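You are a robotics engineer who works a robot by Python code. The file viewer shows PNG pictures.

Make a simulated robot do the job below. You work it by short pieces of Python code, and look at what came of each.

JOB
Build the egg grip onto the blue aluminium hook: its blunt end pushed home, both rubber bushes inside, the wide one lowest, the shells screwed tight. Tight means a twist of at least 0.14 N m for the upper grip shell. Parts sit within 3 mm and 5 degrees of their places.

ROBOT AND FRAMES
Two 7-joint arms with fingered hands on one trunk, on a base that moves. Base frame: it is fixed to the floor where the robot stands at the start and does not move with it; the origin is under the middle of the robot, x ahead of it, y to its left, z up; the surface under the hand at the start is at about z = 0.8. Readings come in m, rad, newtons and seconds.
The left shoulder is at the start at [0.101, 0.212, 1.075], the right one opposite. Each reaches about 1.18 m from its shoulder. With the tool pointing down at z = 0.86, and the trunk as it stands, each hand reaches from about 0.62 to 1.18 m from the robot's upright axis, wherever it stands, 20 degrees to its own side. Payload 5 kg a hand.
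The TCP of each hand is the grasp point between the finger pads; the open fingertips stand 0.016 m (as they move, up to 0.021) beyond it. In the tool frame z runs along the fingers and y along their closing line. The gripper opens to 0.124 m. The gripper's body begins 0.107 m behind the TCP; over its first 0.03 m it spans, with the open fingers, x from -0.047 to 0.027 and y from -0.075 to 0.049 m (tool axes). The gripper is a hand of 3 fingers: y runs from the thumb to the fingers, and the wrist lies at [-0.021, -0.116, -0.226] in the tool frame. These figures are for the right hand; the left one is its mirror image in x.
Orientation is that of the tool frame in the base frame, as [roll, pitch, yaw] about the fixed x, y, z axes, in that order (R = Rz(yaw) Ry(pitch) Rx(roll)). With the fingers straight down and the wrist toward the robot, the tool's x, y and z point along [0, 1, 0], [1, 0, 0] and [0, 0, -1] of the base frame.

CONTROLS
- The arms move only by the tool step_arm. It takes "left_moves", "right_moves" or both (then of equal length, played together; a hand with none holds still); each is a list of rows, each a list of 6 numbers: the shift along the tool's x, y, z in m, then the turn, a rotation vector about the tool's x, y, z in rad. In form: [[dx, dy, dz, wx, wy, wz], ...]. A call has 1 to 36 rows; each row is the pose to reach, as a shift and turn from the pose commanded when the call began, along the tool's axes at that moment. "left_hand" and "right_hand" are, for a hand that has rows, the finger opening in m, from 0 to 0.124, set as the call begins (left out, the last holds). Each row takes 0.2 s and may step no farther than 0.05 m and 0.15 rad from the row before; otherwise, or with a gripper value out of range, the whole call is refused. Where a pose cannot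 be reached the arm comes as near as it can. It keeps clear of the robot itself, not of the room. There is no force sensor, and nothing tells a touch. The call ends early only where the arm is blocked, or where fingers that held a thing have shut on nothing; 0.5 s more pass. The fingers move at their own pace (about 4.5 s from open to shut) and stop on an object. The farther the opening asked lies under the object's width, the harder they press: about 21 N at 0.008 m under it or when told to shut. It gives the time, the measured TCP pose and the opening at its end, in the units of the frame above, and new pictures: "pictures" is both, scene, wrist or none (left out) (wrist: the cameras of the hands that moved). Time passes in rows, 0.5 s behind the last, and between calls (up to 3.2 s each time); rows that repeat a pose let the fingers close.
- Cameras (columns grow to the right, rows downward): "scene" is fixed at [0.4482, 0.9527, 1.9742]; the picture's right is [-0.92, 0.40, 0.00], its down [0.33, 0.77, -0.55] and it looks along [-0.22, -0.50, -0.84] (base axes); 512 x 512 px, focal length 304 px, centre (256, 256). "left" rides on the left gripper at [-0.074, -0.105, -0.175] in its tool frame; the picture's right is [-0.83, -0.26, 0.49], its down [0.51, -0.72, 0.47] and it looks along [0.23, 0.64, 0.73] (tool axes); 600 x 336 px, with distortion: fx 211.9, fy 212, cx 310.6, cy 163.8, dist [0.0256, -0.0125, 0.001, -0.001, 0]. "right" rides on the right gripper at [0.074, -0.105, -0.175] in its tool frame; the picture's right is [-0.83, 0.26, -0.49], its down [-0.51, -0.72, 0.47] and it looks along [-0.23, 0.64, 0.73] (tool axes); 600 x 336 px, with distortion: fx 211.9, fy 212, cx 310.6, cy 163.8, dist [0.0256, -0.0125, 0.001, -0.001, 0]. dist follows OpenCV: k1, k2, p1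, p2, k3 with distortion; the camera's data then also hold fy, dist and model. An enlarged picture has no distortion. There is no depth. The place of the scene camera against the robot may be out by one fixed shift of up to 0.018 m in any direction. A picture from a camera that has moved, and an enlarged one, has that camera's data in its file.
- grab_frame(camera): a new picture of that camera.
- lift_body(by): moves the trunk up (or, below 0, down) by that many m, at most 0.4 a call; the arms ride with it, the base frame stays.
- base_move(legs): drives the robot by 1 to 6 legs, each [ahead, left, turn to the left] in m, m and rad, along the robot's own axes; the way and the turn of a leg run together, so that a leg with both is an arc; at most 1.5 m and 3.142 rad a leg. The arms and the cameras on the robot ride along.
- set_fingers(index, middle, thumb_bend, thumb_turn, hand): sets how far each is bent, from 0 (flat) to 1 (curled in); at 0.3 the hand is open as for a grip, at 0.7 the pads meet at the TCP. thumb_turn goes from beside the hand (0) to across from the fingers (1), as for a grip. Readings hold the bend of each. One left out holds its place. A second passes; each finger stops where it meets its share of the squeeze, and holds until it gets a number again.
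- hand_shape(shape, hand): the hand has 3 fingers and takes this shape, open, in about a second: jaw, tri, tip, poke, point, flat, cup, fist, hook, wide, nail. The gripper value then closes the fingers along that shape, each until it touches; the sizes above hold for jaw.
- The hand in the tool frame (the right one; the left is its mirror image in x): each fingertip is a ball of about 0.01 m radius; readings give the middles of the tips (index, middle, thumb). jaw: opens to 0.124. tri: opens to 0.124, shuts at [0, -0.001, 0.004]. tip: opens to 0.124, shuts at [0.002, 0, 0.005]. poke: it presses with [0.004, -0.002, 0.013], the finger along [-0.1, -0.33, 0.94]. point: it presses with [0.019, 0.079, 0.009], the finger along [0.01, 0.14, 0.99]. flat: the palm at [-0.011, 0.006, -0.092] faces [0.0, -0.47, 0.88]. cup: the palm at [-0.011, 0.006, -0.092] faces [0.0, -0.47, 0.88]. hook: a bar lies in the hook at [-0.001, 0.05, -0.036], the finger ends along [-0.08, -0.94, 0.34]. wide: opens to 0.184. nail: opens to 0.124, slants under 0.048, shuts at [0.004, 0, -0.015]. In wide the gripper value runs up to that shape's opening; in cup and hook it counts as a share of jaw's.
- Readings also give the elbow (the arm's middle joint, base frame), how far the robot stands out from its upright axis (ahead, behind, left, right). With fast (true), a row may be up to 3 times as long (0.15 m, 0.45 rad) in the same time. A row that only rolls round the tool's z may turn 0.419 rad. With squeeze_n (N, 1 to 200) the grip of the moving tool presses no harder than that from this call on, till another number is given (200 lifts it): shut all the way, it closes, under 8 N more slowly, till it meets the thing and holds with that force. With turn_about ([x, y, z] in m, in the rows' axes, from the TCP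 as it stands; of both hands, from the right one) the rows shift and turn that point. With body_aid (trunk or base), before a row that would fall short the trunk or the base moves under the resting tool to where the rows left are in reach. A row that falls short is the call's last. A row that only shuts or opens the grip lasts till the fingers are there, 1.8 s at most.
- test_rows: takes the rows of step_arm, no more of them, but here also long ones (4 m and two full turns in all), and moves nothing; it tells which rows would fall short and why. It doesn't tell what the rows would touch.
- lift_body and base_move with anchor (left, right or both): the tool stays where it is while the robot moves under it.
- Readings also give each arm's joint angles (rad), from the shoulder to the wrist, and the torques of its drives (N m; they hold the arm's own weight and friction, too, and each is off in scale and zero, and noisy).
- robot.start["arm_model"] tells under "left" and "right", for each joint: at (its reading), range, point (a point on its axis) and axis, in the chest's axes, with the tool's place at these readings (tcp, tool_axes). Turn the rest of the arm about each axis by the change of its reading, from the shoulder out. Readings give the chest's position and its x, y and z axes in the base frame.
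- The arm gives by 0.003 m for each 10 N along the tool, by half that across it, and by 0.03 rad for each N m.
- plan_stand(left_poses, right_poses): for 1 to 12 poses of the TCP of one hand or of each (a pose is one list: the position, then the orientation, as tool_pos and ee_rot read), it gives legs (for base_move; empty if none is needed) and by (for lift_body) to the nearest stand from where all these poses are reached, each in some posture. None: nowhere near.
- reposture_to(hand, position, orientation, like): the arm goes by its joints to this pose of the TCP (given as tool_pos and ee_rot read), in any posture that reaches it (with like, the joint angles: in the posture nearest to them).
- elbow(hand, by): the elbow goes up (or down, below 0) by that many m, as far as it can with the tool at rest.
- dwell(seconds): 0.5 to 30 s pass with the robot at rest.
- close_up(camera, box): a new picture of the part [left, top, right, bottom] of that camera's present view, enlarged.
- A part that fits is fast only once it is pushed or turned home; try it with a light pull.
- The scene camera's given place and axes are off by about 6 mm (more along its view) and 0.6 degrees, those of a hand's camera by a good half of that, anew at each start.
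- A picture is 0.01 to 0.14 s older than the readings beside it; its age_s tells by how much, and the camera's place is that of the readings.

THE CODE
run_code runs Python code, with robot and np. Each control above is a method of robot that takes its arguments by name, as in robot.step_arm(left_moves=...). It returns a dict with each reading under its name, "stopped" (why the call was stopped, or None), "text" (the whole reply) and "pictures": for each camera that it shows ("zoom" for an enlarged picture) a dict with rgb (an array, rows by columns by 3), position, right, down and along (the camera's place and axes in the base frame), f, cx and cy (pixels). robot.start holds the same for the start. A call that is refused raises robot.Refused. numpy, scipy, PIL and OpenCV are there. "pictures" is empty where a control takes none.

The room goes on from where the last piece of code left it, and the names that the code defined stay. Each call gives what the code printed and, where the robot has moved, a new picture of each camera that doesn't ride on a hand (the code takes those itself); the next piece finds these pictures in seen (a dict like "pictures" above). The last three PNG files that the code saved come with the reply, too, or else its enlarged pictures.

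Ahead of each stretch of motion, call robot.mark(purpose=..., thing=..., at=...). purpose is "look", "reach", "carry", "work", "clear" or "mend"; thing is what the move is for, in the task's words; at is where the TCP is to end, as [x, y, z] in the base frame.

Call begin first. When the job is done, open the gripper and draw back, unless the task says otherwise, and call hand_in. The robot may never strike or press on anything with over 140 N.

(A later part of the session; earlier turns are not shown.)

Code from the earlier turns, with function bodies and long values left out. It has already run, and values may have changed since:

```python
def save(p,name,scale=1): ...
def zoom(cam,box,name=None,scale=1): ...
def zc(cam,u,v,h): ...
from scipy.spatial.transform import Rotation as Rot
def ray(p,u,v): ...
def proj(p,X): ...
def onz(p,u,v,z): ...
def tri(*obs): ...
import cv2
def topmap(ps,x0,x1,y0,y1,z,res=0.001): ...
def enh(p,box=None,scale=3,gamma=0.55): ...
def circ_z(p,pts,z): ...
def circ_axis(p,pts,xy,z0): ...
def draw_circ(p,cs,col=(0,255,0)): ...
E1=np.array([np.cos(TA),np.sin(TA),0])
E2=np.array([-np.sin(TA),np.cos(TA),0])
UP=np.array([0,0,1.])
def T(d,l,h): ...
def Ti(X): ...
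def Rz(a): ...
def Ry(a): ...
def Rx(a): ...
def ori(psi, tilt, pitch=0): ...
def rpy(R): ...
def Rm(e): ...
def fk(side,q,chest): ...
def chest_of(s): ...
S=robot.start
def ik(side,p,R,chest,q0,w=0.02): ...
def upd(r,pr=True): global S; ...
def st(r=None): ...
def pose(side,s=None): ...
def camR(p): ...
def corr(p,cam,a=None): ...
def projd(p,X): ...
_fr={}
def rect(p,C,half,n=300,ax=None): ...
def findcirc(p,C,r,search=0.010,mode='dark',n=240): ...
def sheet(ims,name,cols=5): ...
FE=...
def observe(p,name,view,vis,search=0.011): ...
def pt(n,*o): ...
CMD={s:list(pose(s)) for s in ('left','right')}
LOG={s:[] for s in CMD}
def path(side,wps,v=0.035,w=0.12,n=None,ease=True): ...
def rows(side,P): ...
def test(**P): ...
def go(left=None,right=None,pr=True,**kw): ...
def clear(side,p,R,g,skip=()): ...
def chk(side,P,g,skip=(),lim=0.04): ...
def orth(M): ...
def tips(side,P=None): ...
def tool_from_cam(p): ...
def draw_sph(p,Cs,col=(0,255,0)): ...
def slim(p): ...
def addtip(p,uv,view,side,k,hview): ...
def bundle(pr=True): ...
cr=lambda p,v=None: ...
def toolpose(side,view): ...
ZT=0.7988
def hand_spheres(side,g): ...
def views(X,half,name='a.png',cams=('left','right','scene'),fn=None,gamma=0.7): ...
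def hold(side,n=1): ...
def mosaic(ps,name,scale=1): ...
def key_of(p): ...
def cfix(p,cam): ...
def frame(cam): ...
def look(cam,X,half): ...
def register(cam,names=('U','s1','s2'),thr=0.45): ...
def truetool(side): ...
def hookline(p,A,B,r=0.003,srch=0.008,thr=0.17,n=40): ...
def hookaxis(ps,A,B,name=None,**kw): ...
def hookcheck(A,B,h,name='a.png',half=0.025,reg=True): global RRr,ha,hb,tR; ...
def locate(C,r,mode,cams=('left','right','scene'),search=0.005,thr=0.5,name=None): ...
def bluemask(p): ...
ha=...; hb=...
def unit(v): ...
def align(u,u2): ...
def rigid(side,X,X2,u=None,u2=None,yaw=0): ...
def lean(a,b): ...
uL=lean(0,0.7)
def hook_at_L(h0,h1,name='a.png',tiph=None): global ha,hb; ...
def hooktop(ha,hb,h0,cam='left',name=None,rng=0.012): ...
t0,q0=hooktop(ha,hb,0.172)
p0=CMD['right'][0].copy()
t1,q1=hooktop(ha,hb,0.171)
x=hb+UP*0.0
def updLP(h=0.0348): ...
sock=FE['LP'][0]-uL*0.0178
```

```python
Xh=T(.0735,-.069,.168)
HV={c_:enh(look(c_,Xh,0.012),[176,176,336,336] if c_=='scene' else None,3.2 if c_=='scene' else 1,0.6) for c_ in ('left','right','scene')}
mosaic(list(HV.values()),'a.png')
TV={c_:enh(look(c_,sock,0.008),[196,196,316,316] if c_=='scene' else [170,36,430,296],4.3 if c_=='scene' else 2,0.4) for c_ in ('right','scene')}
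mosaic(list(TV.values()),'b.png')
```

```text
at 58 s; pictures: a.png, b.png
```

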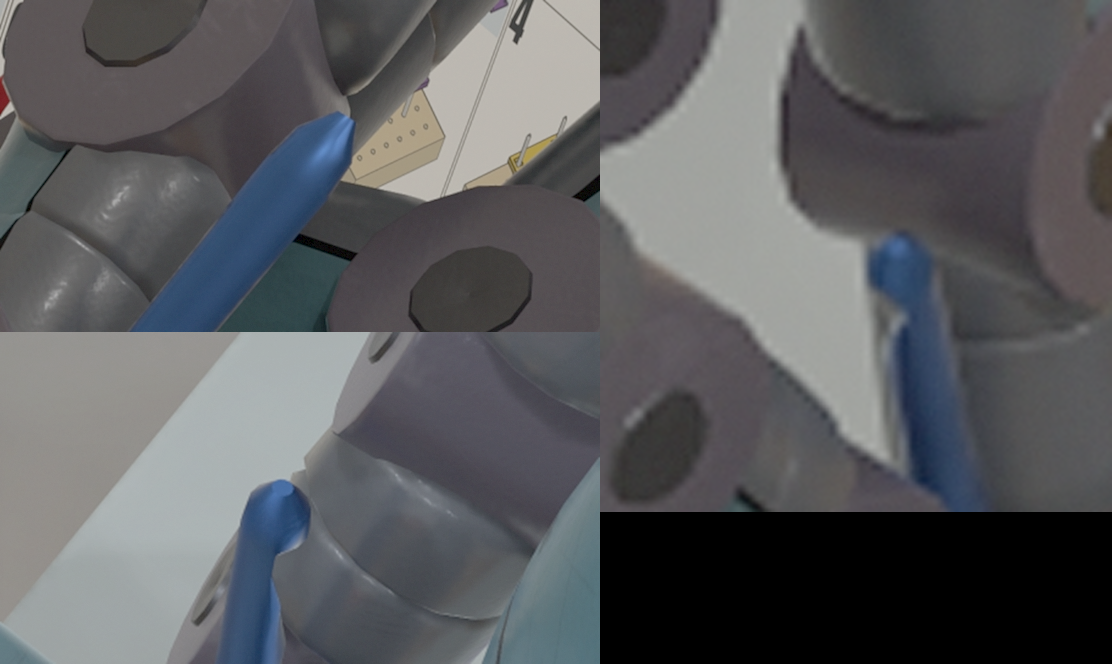

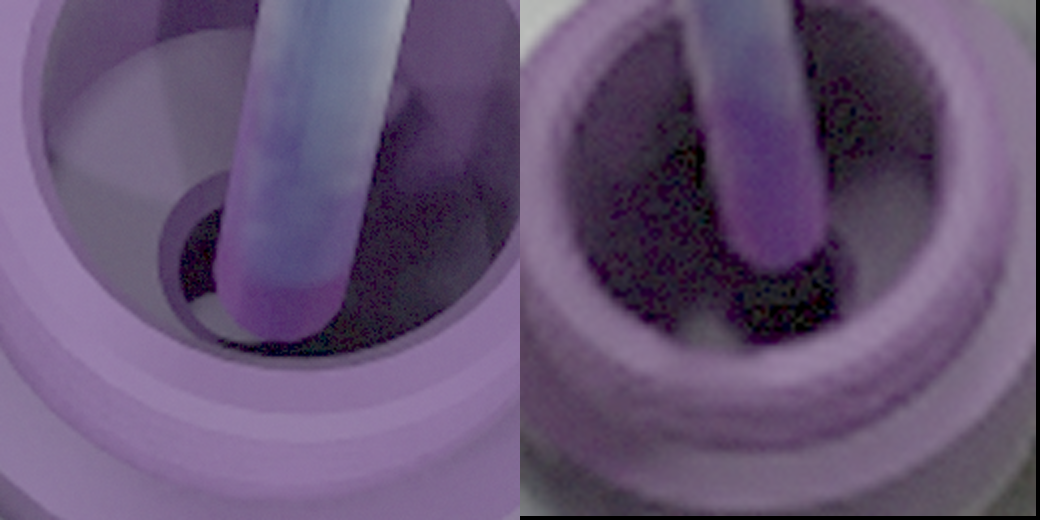

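```python
top=pt('top',(HV['left'],347,117),(HV['right'],286,489-332),(HV['scene'],298,244))
tipH=pt('tip',(TV['right'],281,276),(TV['scene'],255,220))
sk=pt('socket',(TV['right'],252,262),(TV['scene'],265,283))
for c_,a_,b_ in (('right',(281,276),(252,262)),('scene',(255,220),(265,283))):
    print(c_,Ti(onz(TV[c_],*a_,ZT+0.0215)),Ti(onz(TV[c_],*b_,ZT+0.018)))
u=unit(top-tipH);print(np.degrees([u@E1,u@E2]),np.linalg.norm(top-tipH))
```

```text
top [ 0.0716 -0.068   0.1715] 0.0006
tip [ 0.0733 -0.0715  0.0219] 0.0
socket [ 0.0745 -0.0695  0.018 ] 0.0001
right [ 0.0734 -0.0714  0.0215] [ 0.0746 -0.0695  0.018 ]
scene [ 0.0732 -0.0716  0.0215] [ 0.0745 -0.0694  0.018 ]
[-0.638  1.305] 0.14966686984394925
at 58 s; pictures: none, as the robot has not moved
```

```python
uL=lean(0,0.2);sock=sk.copy()
w=rigid('right',tipH,sock+uL*0.0018,u,uL)
robot.mark(purpose='mend',thing='blue aluminium hook',at=[float(x) for x in w[0]])
go(right=path('right',[(w[0]+UP*0.0012,w[1]),w],n=3))
def tipviews(name='a.png'):
    global TV
    updLP();register('right',('LP',))
    TV={c_:enh(look(c_,sock,0.008),[196,196,316,316] if c_=='scene' else [170,36,430,296],4.3 if c_=='scene' else 2,0.4) for c_ in ('right','scene')}
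    s_=FE['LP'][0]-UP*0.0168
    mosaic([draw_circ(p_,[(*s_,0.00375)]) for p_ in TV.values()],name)
tipviews()
```

```text
right at [ 0.0751 -0.0727  0.1188] err mm [-1.5 -0.6 -1.7] mrad [-3.  1. -0.] gap 0.0001 [0.0038, 0.0085, 0.0059] [0.0017, -0.0132, 0.0042] 
  q [1.304, 0.408, -1.154, 1.97, 0.576, -1.21, 1.234] tau [38.01, 1.55, 19.31, 14.46, -0.93, 1.11, 0.84] elbow [-0.14 -0.62  0.2 ]
LP [ 0.0735 -0.0696  0.0348] moved mm [-1.16 -0.14  0.  ] 0.69
right reg ['LP'] [ 0.0003  0.0012 -0.0004 -0.0003  0.0001 -0.    ] 0.6
at 58 s; pictures: scene, a.png
```

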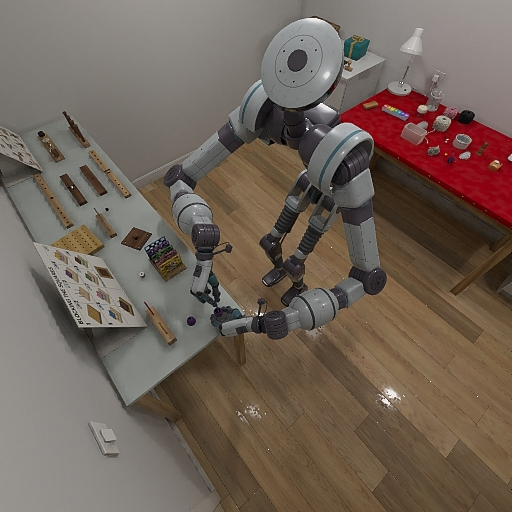

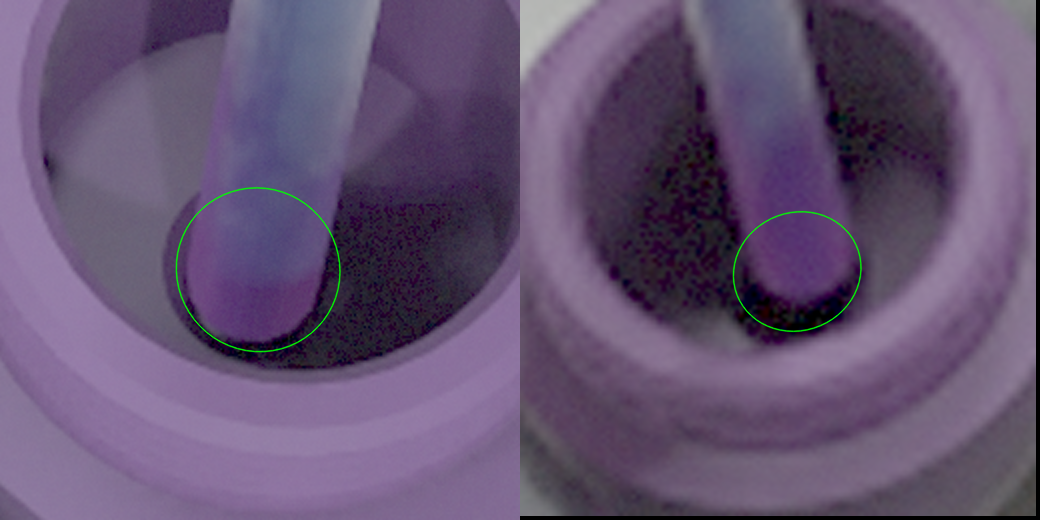

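```python
p0=CMD['right'][0]+0.0008*E1+0.0006*E2
robot.mark(purpose='work',thing='blue aluminium hook',at=[float(x) for x in p0-uL*0.012])
go(right=[(p0,CMD['right'][1]),(p0-uL*0.0008,CMD['right'][1]),(p0-uL*0.002,CMD['right'][1]),(p0-uL*0.0035,CMD['right'][1])])
tipviews()
register('left',('LP',));t1,q1=hooktop(sock,sock+uL*0.1,0.166,name='b.png')
```

```text
right at [ 0.0763 -0.0733  0.1161] err mm [-0.8 -1.6 -0.9] mrad [-2. -1.  2.] gap 0.0001 [0.0038, 0.0085, 0.0059] [0.0017, -0.0132, 0.0042] 
  q [1.3, 0.408, -1.154, 1.963, 0.572, -1.204, 1.23] tau [38.46, 2.21, 18.81, 13.7, -0.86, 1.19, 0.89] elbow [-0.14 -0.62  0.2 ]
LP [ 0.0741 -0.069   0.0348] moved mm [0.56 0.63 0.  ] 0.69
right reg ['LP'] [-0.0005  0.0003 -0.0001 -0.0001 -0.0001  0.    ] 0.1
left reg ['LP'] [ 0.      0.0018 -0.0003 -0.0003  0.      0.    ] 1.3
hook top [ 0.0745 -0.069   0.1663]
at 60 s; pictures: scene, a.png, b.png
```

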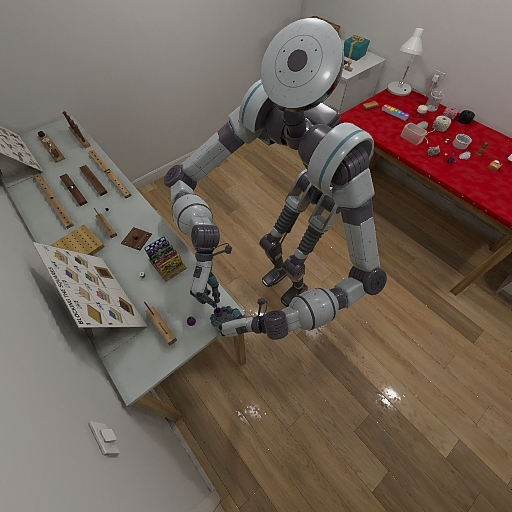

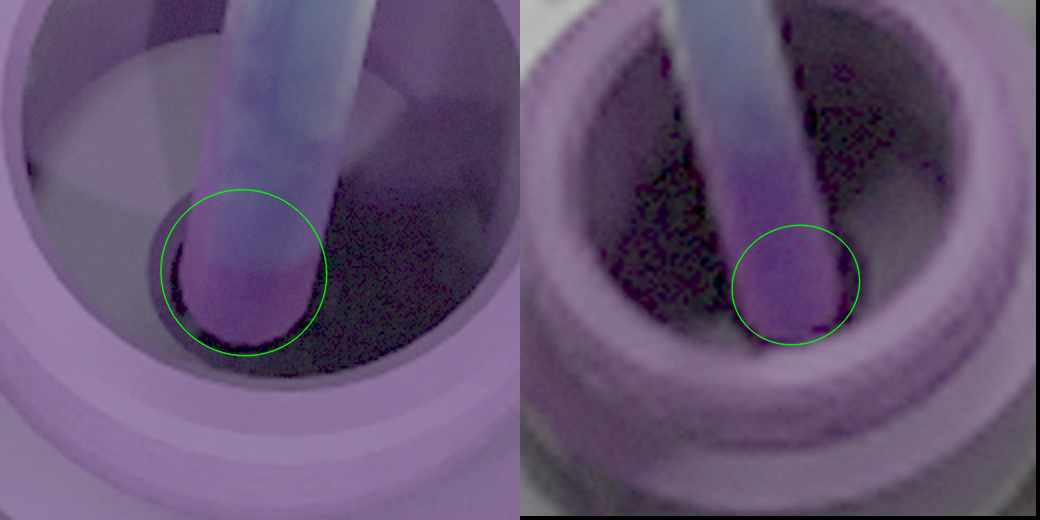

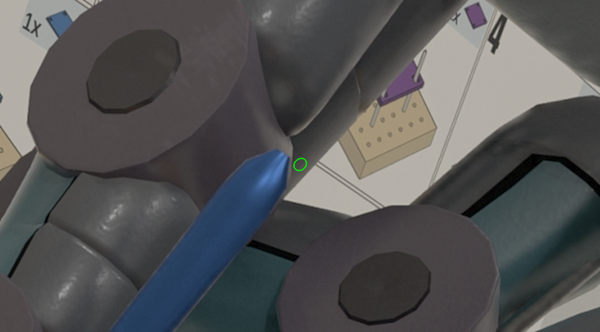

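```python
p0=CMD['right'][0].copy()
go(right=path('right',[(p0-uL*0.007,None)],v=0.0018,ease=False))
tipviews()
register('left',('LP',));t1,q1=hooktop(sock,sock+uL*0.1,0.160,name='b.png')
```

```text
right at [ 0.0769 -0.0728  0.1088] err mm [-0.4 -1.  -1.2] mrad [-2. -1.  2.] gap 0.0001 [0.0033, 0.0057, 0.0056] [0.001, -0.0152, 0.0042] 
  q [1.292, 0.408, -1.157, 1.957, 0.564, -1.192, 1.227] tau [37.62, 1.98, 18.76, 14.57, -0.87, 1.18, 0.8] elbow [-0.14 -0.63  0.19]
LP [ 0.074  -0.0689  0.0348] moved mm [-0.03  0.06  0.  ] 0.69
right reg ['LP'] [-0.0001 -0.0008  0.0003  0.0002 -0.      0.    ] 0.3
left reg ['LP'] [ 0.      0.0018 -0.0003 -0.0003  0.      0.    ] 1.3
hook top [ 0.0745 -0.069   0.1592]
at 61 s; pictures: scene, a.png, b.png
```

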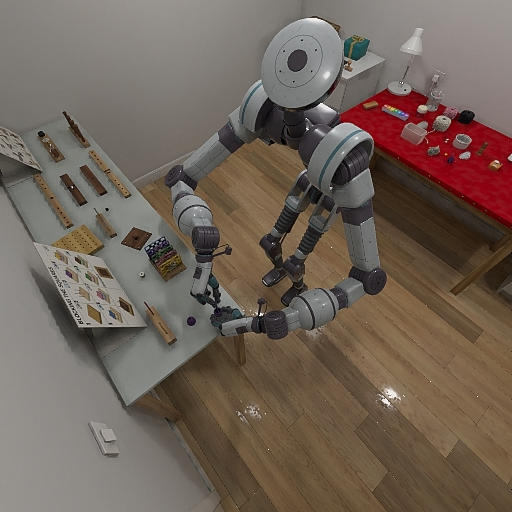

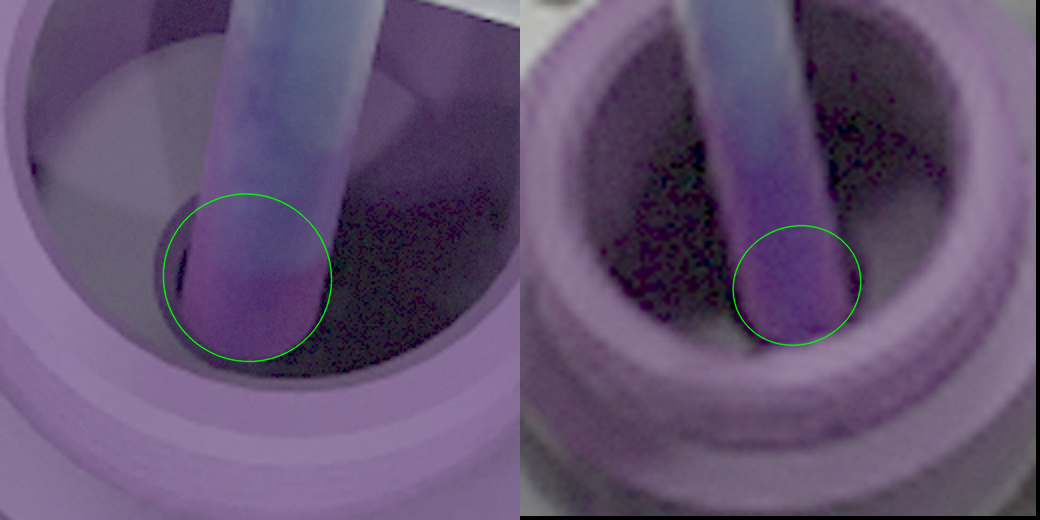

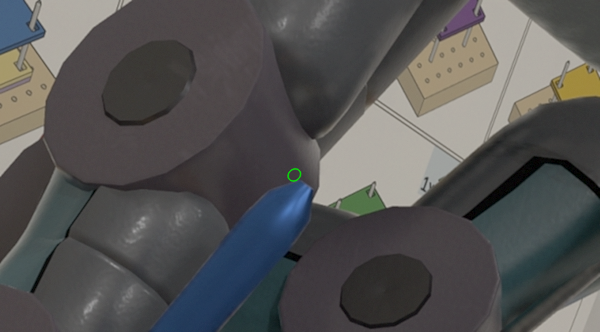

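```python
p0=CMD['right'][0].copy()
go(right=path('right',[(p0-uL*0.007+0.0008*E1+0.0006*E2,None)],v=0.0018,ease=False))
updLP();register('left',('LP',));t1,q1=hooktop(sock,sock+uL*0.1,0.156,name='b.png');print(S['left_tool_pos'],S['left_joint torques'])
```

```text
right at [ 0.078  -0.0711  0.1047] err mm [-0.4  0.2  1.7] mrad [-1.  1.  4.] gap 0.0001 [0.0033, 0.0057, 0.0056] [0.0018, -0.0141, 0.0037] 
  q [1.286, 0.407, -1.157, 1.951, 0.559, -1.185, 1.225] tau [32.96, 2.82, 16.62, 11.54, -0.41, 0.43, 0.59] elbow [-0.14 -0.62  0.19]
LP [ 0.0738 -0.0681  0.0348] moved mm [-0.25  0.77  0.  ] 0.69
left reg ['LP'] [-0.      0.0012 -0.0002 -0.0002 -0.      0.    ] 0.6
hook top [ 0.0745 -0.069   0.1567] 
[0.3847, 0.4451, 0.8153] [17.74, 17.0, 11.23, 16.7, 1.32, 1.55, 0.22]
at 62 s; pictures: scene, b.png
```

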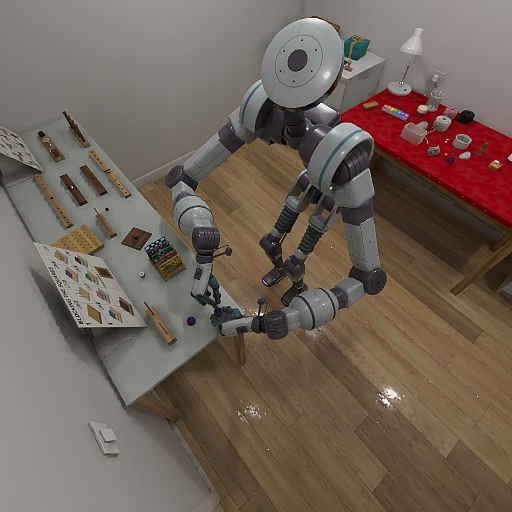

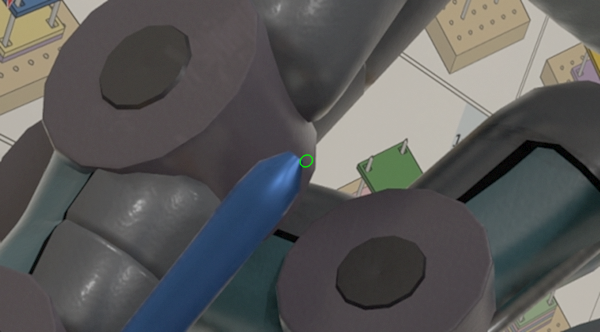

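```python
def fixedzoom(cam,box): return cfix(zoom(cam,box),cam)
uu,vv,_=projd(frame('left'),t1);BXT=[round(uu-27),round(vv-15),round(uu+27),round(vv+15)]
uu,vv,_=projd(frame('left'),FE['LP'][0]);BXL=[round(uu-36),round(vv-20),round(uu+36),round(vv+20)]
def snap(): return [enh(fixedzoom('left',b_),None,1,0.7) for b_ in (BXT,BXL)]
s0=snap()
p0=CMD['right'][0].copy()
go(right=path('right',[(p0-uL*0.0035,None)],v=0.0012,ease=False))
s1=snap();mosaic(s0+s1,'a.png')
```

```text
right at [ 0.0776 -0.0718  0.1016] err mm [-0.6 -0.6  2.1] mrad [-2.  2.  2.] gap 0.0001 [0.0033, 0.0057, 0.0056] [0.0008, -0.0151, 0.0036] 
  q [1.279, 0.407, -1.159, 1.948, 0.555, -1.18, 1.222] tau [34.87, 2.89, 16.43, 12.23, -0.87, 0.73, 0.76] elbow [-0.15 -0.62  0.19]
at 63 s; pictures: scene, a.png
```

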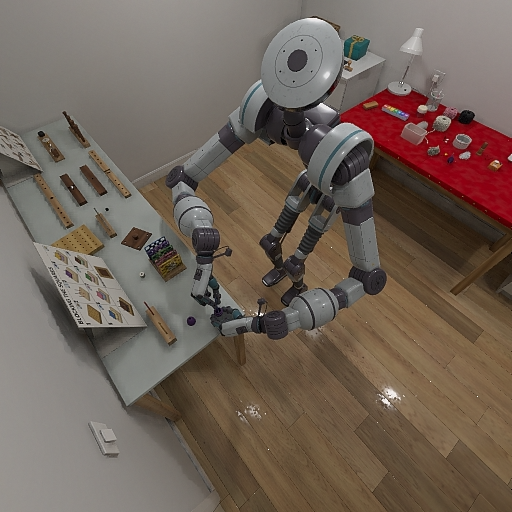

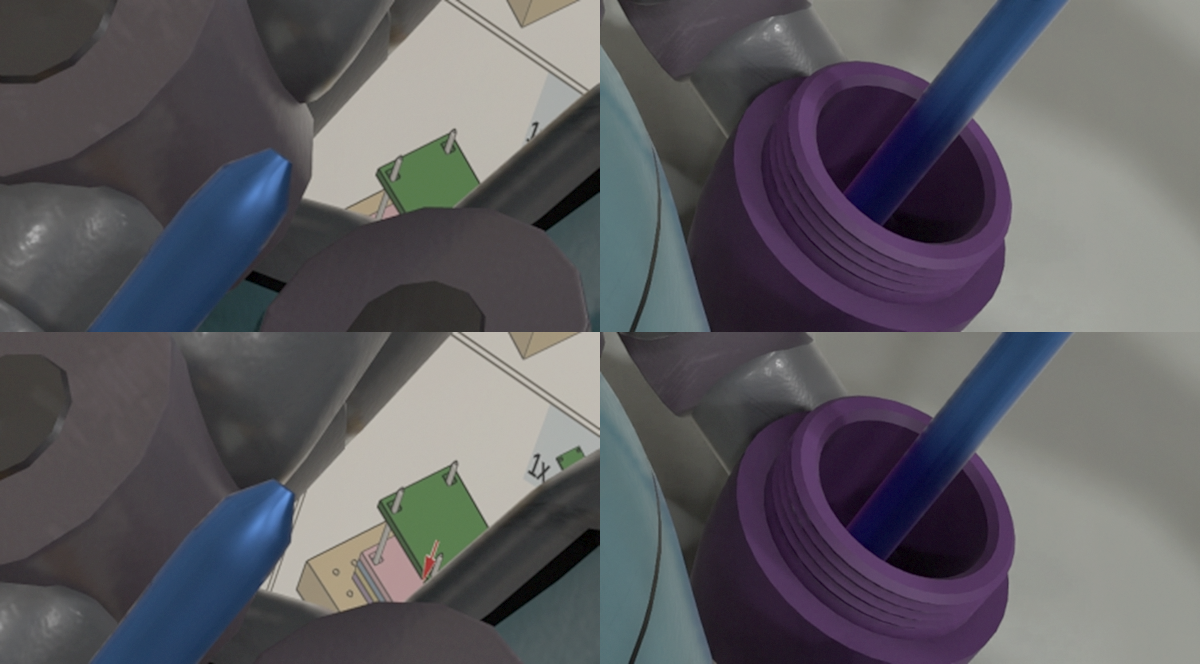

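```python
p0=CMD['right'][0].copy()
robot.mark(purpose='work',thing='blue aluminium hook',at=[float(x) for x in p0+uL*0.0055])
go(right=path('right',[(p0+uL*0.0055,None)],v=0.0018,ease=False))
s2=snap();mosaic(s1+s2,'a.png');print(S['left_tool_pos'],S['left_joint torques'])
```

```text
right at [ 0.0772 -0.0719  0.1042] err mm [-1.  -0.8 -0.8] mrad [-5.  2.  3.] gap 0.0001 [0.0033, 0.0057, 0.0056] [0.0008, -0.0151, 0.0036] 
  q [1.288, 0.408, -1.164, 1.95, 0.557, -1.182, 1.229] tau [39.31, -0.67, 20.35, 14.17, -1.1, 1.29, 0.97] elbow [-0.14 -0.62  0.19]
[0.385, 0.4452, 0.8159] [16.31, 16.41, 10.58, 14.78, 0.95, 1.1, 0.15]
at 64 s; pictures: scene, a.png
```

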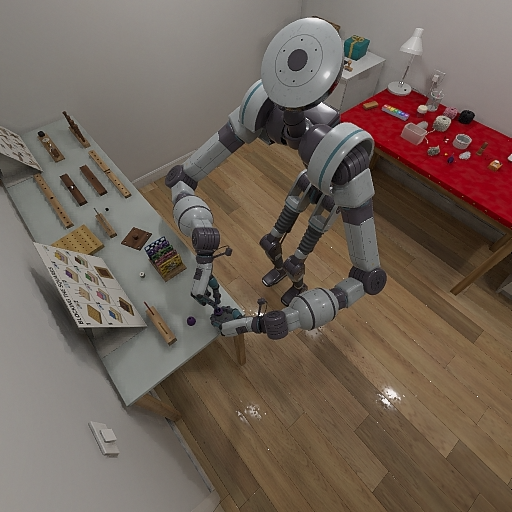

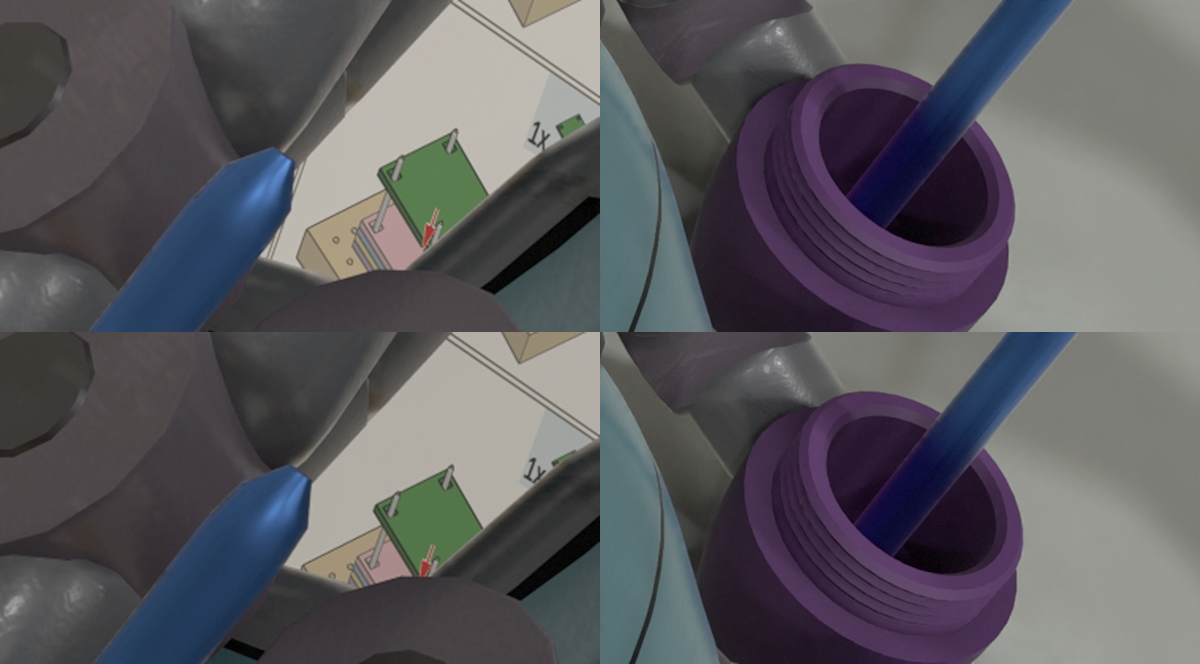

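```python
p0=CMD['right'][0].copy()
go(right=path('right',[(p0+uL*0.0025,None)],v=0.0013,ease=False))
s3=snap();mosaic(s2+s3,'a.png');print(S['left_tool_pos'],S['left_joint torques'])
```

```text
right at [ 0.0768 -0.0704  0.1078] err mm [-1.8  0.5  0.3] mrad [-5.  2.  4.] gap 0.0001 [0.0033, 0.0057, 0.0056] [0.0008, -0.0151, 0.0036] 
  q [1.292, 0.408, -1.162, 1.953, 0.562, -1.189, 1.229] tau [39.18, 0.31, 20.17, 13.58, -0.94, 1.21, 0.75] elbow [-0.14 -0.62  0.19]
[0.3849, 0.4451, 0.8155] [17.82, 18.21, 11.04, 14.79, 1.14, 1.3, 0.09]
at 65 s; pictures: scene, a.png
```

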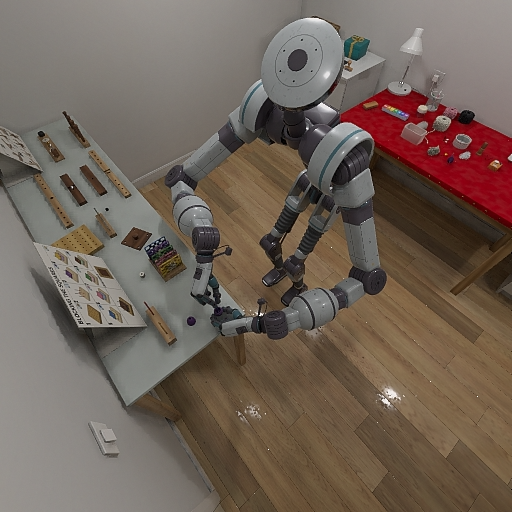

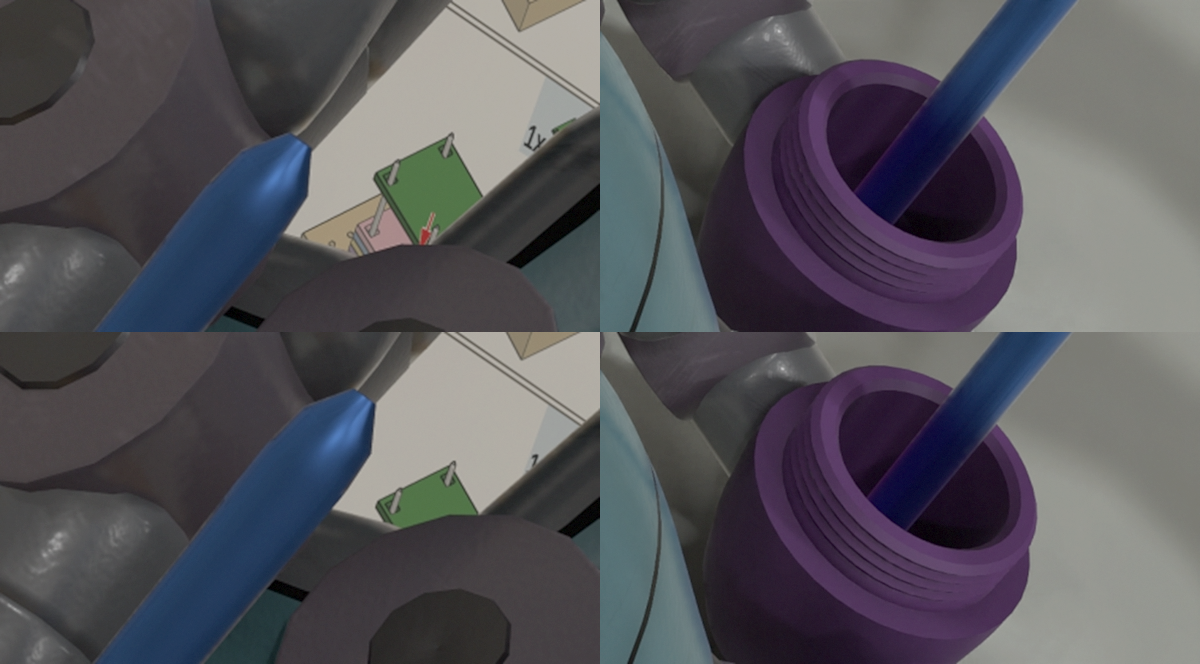

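```python
st()
for k,s_ in enumerate((s0,s1,s2,s3)):
    X,rr,sc,v=findcirc(s_[1],FE['LP'][0],0.0111,0.006);o,d=ray(s_[1],*proj(s_[1],X))
    Y,e=tri((s_[1],*proj(s_[1],X)),(dict(position=FE['LP'][0]+UP,along=-UP,right=E1,down=E2,f=1,cx=0,cy=0),0,0))
    uv=[(281,155),(284,153),(301,138),(366,395-332)][k]
    Z,e2=tri((s_[0],*uv),(dict(position=FE['LP'][0]+UP,along=-UP,right=E1,down=E2,f=1,cx=0,cy=0),0,0))
    print(k,Ti(Y),Ti(Z),round(Z[2]-Y[2],4))
Lb=locate(FE['LP'][0]+UP*0.002,0.0111,'dark')
W2=views(T(.074,-.069,0.02),0.04,'a.png')
```

```text
t 65.0 stopped None
left [0.3849, 0.4451, 0.8155] [3.141, 1.048, 1.857] gap 0.0302 tip [0.61, 1.0, 0.62, 1.0] [[-0.0015, 0.0233, 0.0039], [0.0128, -0.0024, -0.0714], [0.0, -0.0232, 0.0029]] 
   q [0.396, 0.599, -0.103, 1.852, 1.41, -0.826, 0.339] tau [17.82, 18.21, 11.04, 14.79, 1.14, 1.3, 0.09]
right [0.3912, 0.4424, 0.9066] [3.104, -0.435, 2.14] gap 0.0001 tip [0.67, 1.0, 0.68, 1.0] [[0.0033, 0.0057, 0.0056], [-0.0131, -0.0029, -0.0714], [0.0008, -0.0151, 0.0036]] 
   q [1.292, 0.408, -1.162, 1.953, 0.562, -1.189, 1.229] tau [39.18, 0.31, 20.17, 13.58, -0.94, 1.21, 0.75]
0 [ 0.0738 -0.0681  0.0348] [ 0.0742 -0.0678  0.1567] 0.1218
1 [ 0.074  -0.0679  0.0361] [ 0.0745 -0.0675  0.1577] 0.1216
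2 [ 0.0735 -0.0684  0.0362] [ 0.074  -0.0679  0.1582] 0.122
3 [ 0.0716 -0.07    0.0363] [ 0.0744 -0.0676  0.1636] 0.1272
   left [ 0.0774 -0.0715  0.0368] 0.0107 0.49
   right [ 0.0738 -0.0679  0.0368] 0.0111 0.65
   scene [ 0.0722 -0.0696  0.0368] 0.0115 0.84
located [ 0.0727 -0.0684  0.0397] [0.0001 0.0001]
at 65 s; pictures: a.png
```

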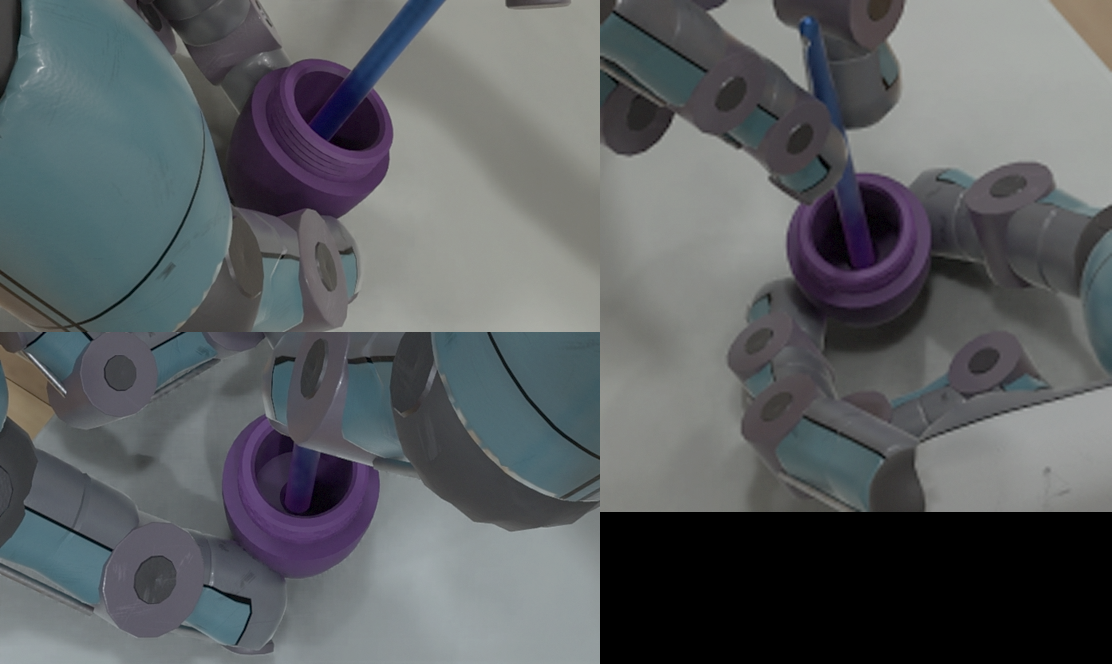

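```python
p0=CMD['right'][0].copy()
robot.mark(purpose='work',thing='blue aluminium hook',at=[float(x) for x in p0-uL*0.007])
go(right=path('right',[(p0-uL*0.004,None)],v=0.0014,ease=False))
s4=snap();print(S['left_tool_pos'],S['left_joint torques'],S['left_finger_gap'],S['left_fingertips'])
mosaic(s3+s4,'a.png')
```

```text
right at [ 0.0777 -0.0715  0.1049] err mm [-0.6 -0.3  1.4] mrad [-2.  2.  3.] gap 0.0001 [0.0033, 0.0057, 0.0056] [0.0008, -0.0151, 0.0036] 
  q [1.286, 0.408, -1.162, 1.95, 0.559, -1.182, 1.227] tau [35.64, 3.28, 16.23, 12.13, -0.69, 0.42, 0.69] elbow [-0.14 -0.62  0.19]
[0.3846, 0.4452, 0.8144] [20.66, 16.71, 11.42, 16.88, 1.85, 1.91, 0.23] 0.0281 [[-0.0017, 0.0227, 0.0058], [0.0128, -0.0024, -0.0714], [0.0004, -0.0216, 0.0029]]
at 66 s; pictures: scene, a.png
```

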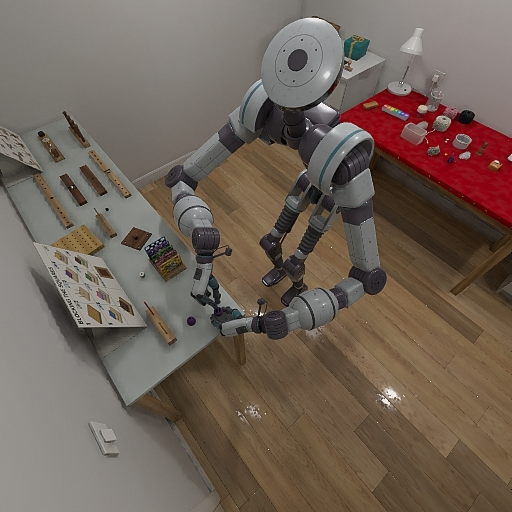

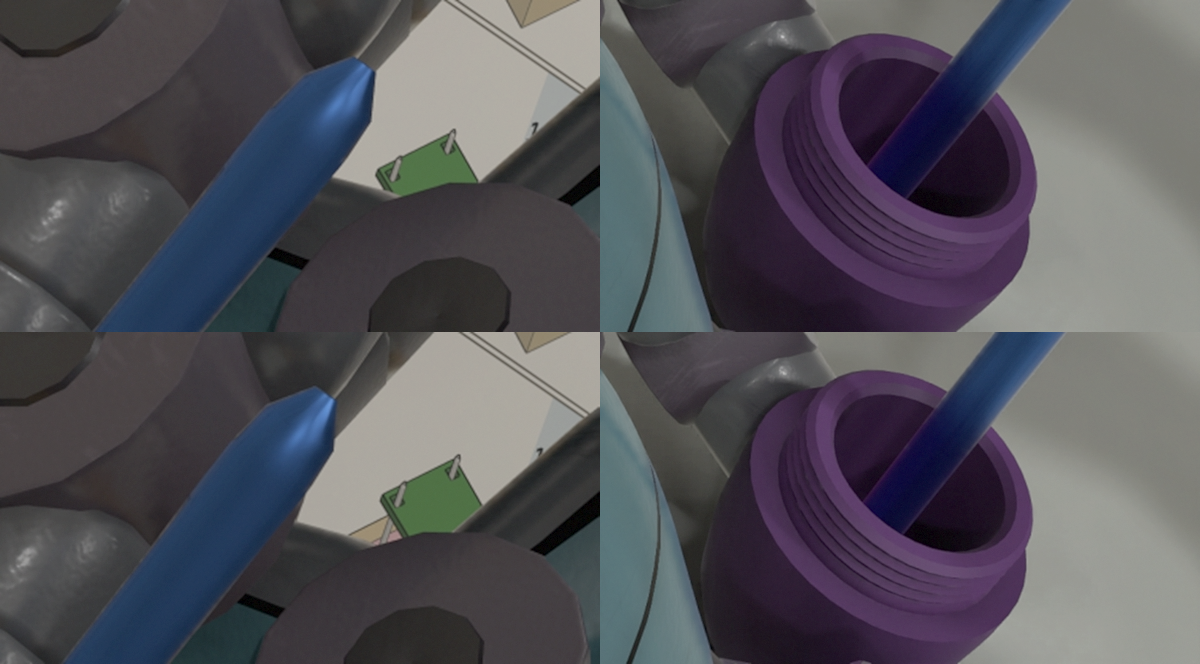

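```python
pl=CMD['left'][0].copy()
robot.mark(purpose='mend',thing='lower grip shell',at=[float(x) for x in pl+UP*0.005])
go(left=hold('left',3)+path('left',[(pl+UP*0.005,None)],n=2),left_hand=0.042)
st()
Lb=locate(FE['LP'][0]+UP*0.001,0.0111,'dark',search=0.007)
tp=tips('left',truetool('left'))
W2=views(T(.074,-.069,0.02),0.04,'a.png',fn=lambda p_:draw_sph(p_,[(tp[0],0.0088),(tp[2],0.0108)]));print(Ti(tp))
```

```text
left at [ 0.0708 -0.0641  0.0217] err mm [-2.5  0.5 -0.5] mrad [ 1.  1. -0.] gap 0.0439 [-0.0007, 0.0312, 0.0051] [0.0001, -0.0318, 0.0044] 
  q [0.398, 0.602, -0.101, 1.861, 1.407, -0.827, 0.351] tau [18.23, 18.1, 9.43, 15.32, 0.83, 1.14, 0.0] elbow [-0.48  0.23  0.07]
t 68.1 stopped None
left [0.3837, 0.4468, 0.8205] [-3.14, 1.046, 1.86] gap 0.0439 tip [0.56, 0.93, 0.56, 1.0] [[-0.0007, 0.0312, 0.0051], [0.013, -0.0048, -0.0571], [0.0001, -0.0318, 0.0044]] 
   q [0.398, 0.602, -0.101, 1.861, 1.407, -0.827, 0.351] tau [18.23, 18.1, 9.43, 15.32, 0.83, 1.14, 0.0]
right [0.3919, 0.4415, 0.9012] [3.1, -0.435, 2.139] gap 0.0001 tip [0.67, 1.0, 0.68, 1.0] [[0.0033, 0.0057, 0.0056], [-0.0131, -0.0029, -0.0714], [0.0005, -0.0149, 0.0035]] 
   q [1.285, 0.407, -1.164, 1.948, 0.555, -1.18, 1.227] tau [38.21, 0.86, 19.92, 14.17, -0.8, 1.1, 0.8]
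   left [ 0.0778 -0.0692  0.0358] 0.0111 0.9
   right [ 0.0755 -0.0702  0.0358] 0.0111 0.65
   scene [ 0.0758 -0.0681  0.0358] 0.0115 0.88
located [ 0.0763 -0.069   0.0357] [0.0013 0.0013 0.001 ]
[[ 0.1041 -0.0706  0.0215]
 [ 0.0682 -0.0098  0.0408]
 [ 0.0411 -0.0695  0.0212]]
at 68 s; pictures: scene, a.png
```

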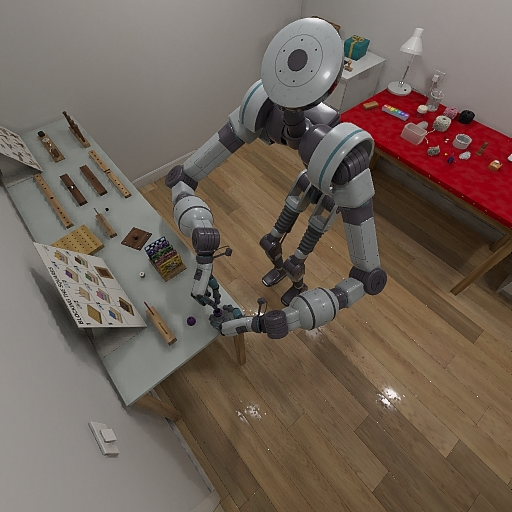

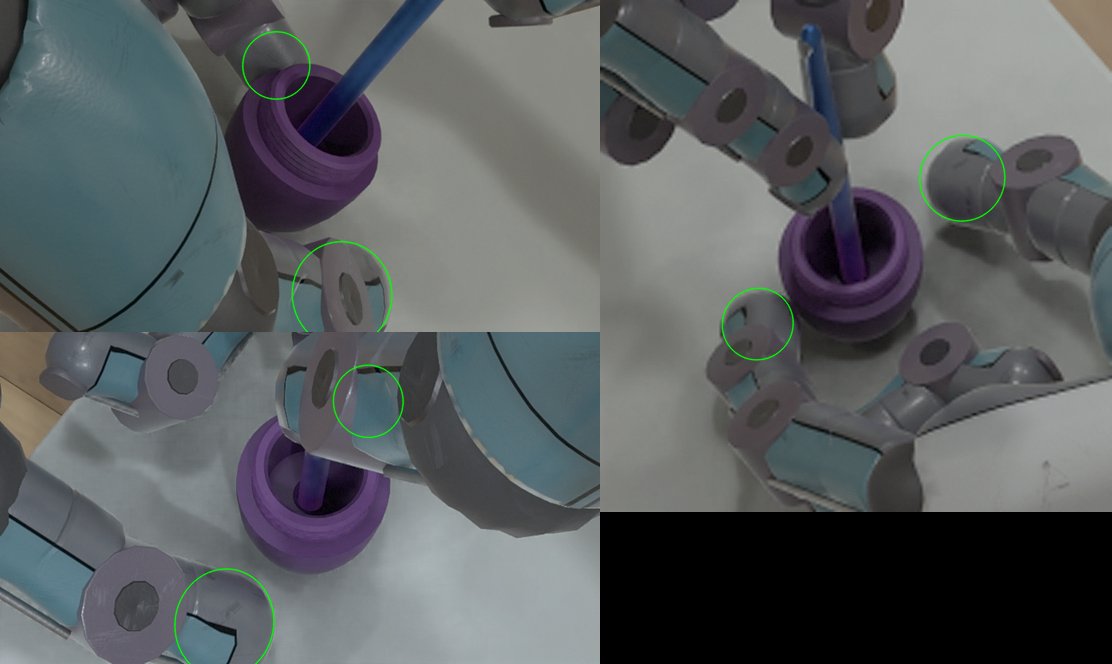

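```python
pl=CMD['left'][0]+0.0028*E1+0.0012*E2-0.001*UP;p0=CMD['right'][0]-0.0015*UP
robot.mark(purpose='mend',thing='lower grip shell',at=[float(x) for x in pl])
go(left=path('left',[(pl,None)],n=2),right=path('right',[(p0,None)],n=2))
go(left=hold('left'),left_hand=0.0,squeeze_n=10)
s5=snap();st()
updLP();register('left',('LP',));register('right',('LP',))
tp=tips('left',truetool('left'));print(Ti(tp))
W2=views(T(.076,-.069,0.02),0.04,'a.png',fn=lambda p_:draw_sph(p_,[(tp[0],0.0088),(tp[2],0.0108)]))
```

```text
left at [ 0.0743 -0.0643  0.0219] err mm [-1.4 -0.7  0.7] mrad [-1.  0. -2.] gap 0.0439 [-0.0007, 0.0312, 0.0051] [0.0001, -0.0318, 0.0044] 
  q [0.403, 0.602, -0.101, 1.854, 1.41, -0.829, 0.346] tau [17.1, 17.72, 9.51, 14.39, 1.17, 1.26, 0.15] elbow [-0.48  0.23  0.08]
right at [ 0.0783 -0.0709  0.1029] err mm [-0.2  0.5  0.9] mrad [-3. -1.  1.] gap 0.0001 [0.0033, 0.0057, 0.0056] [0.0002, -0.0143, 0.0039] 
  q [1.283, 0.407, -1.164, 1.948, 0.555, -1.18, 1.227] tau [37.6, 1.09, 18.57, 13.83, -0.91, 0.98, 0.95] elbow [-0.15 -0.62  0.19]
left at [ 0.0743 -0.0642  0.0216] err mm [-1.4 -0.6  0.4] mrad [-1.  0. -2.] gap 0.0324 [-0.0016, 0.0248, 0.0044] [-0.0003, -0.0251, 0.0037] 
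  q [0.403, 0.602, -0.103, 1.854, 1.408, -0.829, 0.347] tau [18.85, 17.68, 12.18, 14.82, 1.08, 1.52, 0.03] elbow [-0.48  0.23  0.08]
t 70.4 stopped None
left [0.3871, 0.4477, 0.8204] [-3.141, 1.048, 1.857] gap 0.0324 tip [0.6, 0.97, 0.6, 1.0] [[-0.0016, 0.0248, 0.0044], [0.0122, -0.006, -0.0644], [-0.0003, -0.0251, 0.0037]] 
   q [0.403, 0.602, -0.103, 1.854, 1.408, -0.829, 0.347] tau [18.85, 17.68, 12.18, 14.82, 1.08, 1.52, 0.03]
right [0.3928, 0.4424, 0.9017] [3.102, -0.437, 2.137] gap 0.0001 tip [0.66, 1.0, 0.68, 1.0] [[0.0043, 0.0073, 0.0051], [-0.0131, -0.0029, -0.0714], [0.0002, -0.0143, 0.0039]] 
   q [1.283, 0.407, -1.164, 1.948, 0.555, -1.18, 1.227] tau [37.63, 1.3, 17.83, 14.26, -0.89, 1.03, 0.8]
LP [ 0.0752 -0.0682  0.0348] moved mm [ 1.43 -0.05  0.  ] 0.72
left reg ['LP'] [ 0.0015  0.0022 -0.0004 -0.0003  0.0002 -0.    ] 2.8
right reg ['LP'] [-0.0007  0.0008 -0.0003 -0.0002 -0.0001  0.    ] 0.5
[[ 0.099  -0.0692  0.0207]
 [ 0.0681 -0.0028  0.0433]
 [ 0.0491 -0.068   0.02  ]]
at 70 s; pictures: scene, a.png
```

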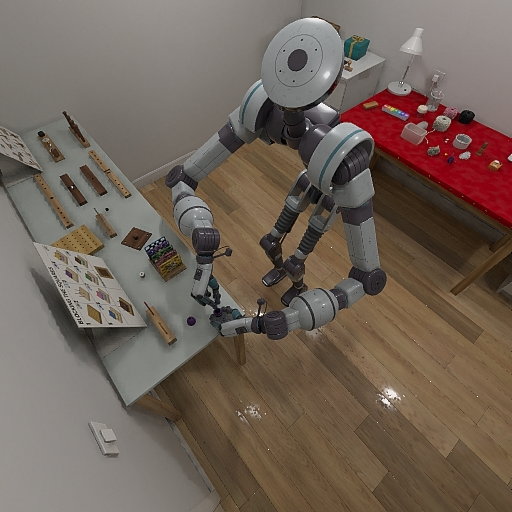

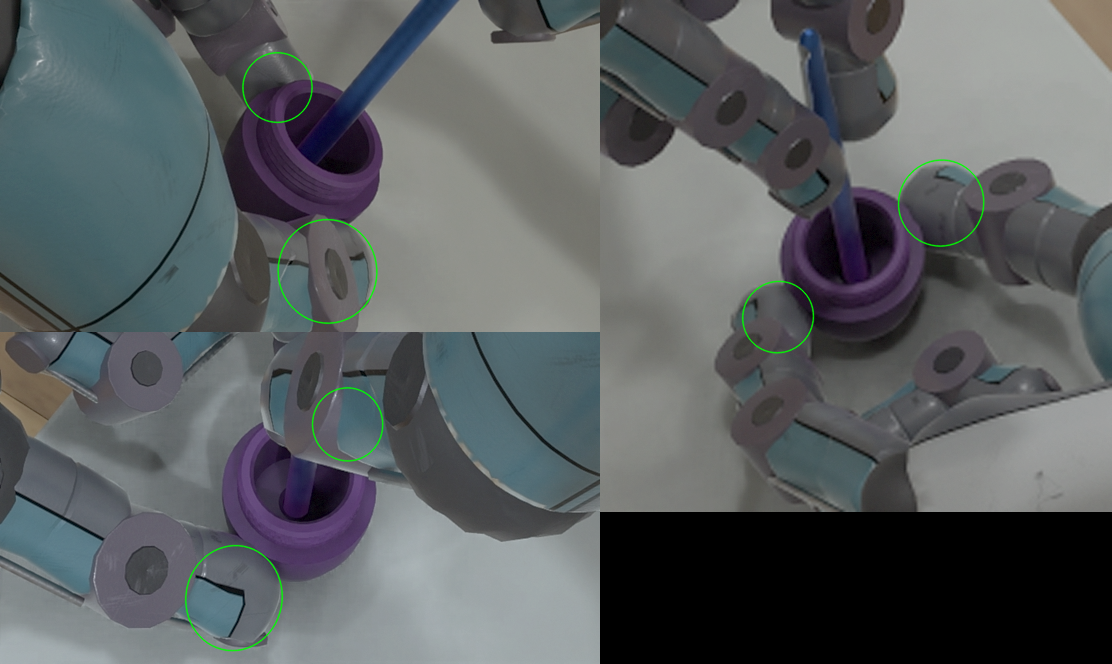

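```python
s5=snap()
p0=CMD['right'][0].copy()
robot.mark(purpose='work',thing='blue aluminium hook',at=[float(x) for x in p0+uL*0.0042])
go(right=path('right',[(p0+uL*0.0042,None)],v=0.0015,ease=False)+[(p0+uL*0.0042,CMD['right'][1])])
s6=snap();mosaic(s5+s6,'a.png');print(S['left_tool_pos'],S['left_joint torques'],S['left_finger_gap'],S['left_fingertips'])
```

```text
right at [ 0.0778 -0.0708  0.1041] err mm [-0.7  0.4 -2.1] mrad [-5.  2.  2.] gap 0.0001 [0.0041, 0.0069, 0.0064] [0.0002, -0.0143, 0.0039] 
  q [1.286, 0.407, -1.161, 1.95, 0.557, -1.185, 1.227] tau [39.65, -1.53, 20.81, 15.33, -1.06, 1.68, 1.0] elbow [-0.15 -0.62  0.19]
[0.3867, 0.4486, 0.8214] [16.76, 17.58, 9.24, 13.72, 0.43, 0.75, -0.15] 0.0323 [[-0.0016, 0.0248, 0.0044], [0.0123, -0.0024, -0.0712], [-0.0008, -0.0257, 0.0024]]
at 71 s; pictures: scene, a.png
```

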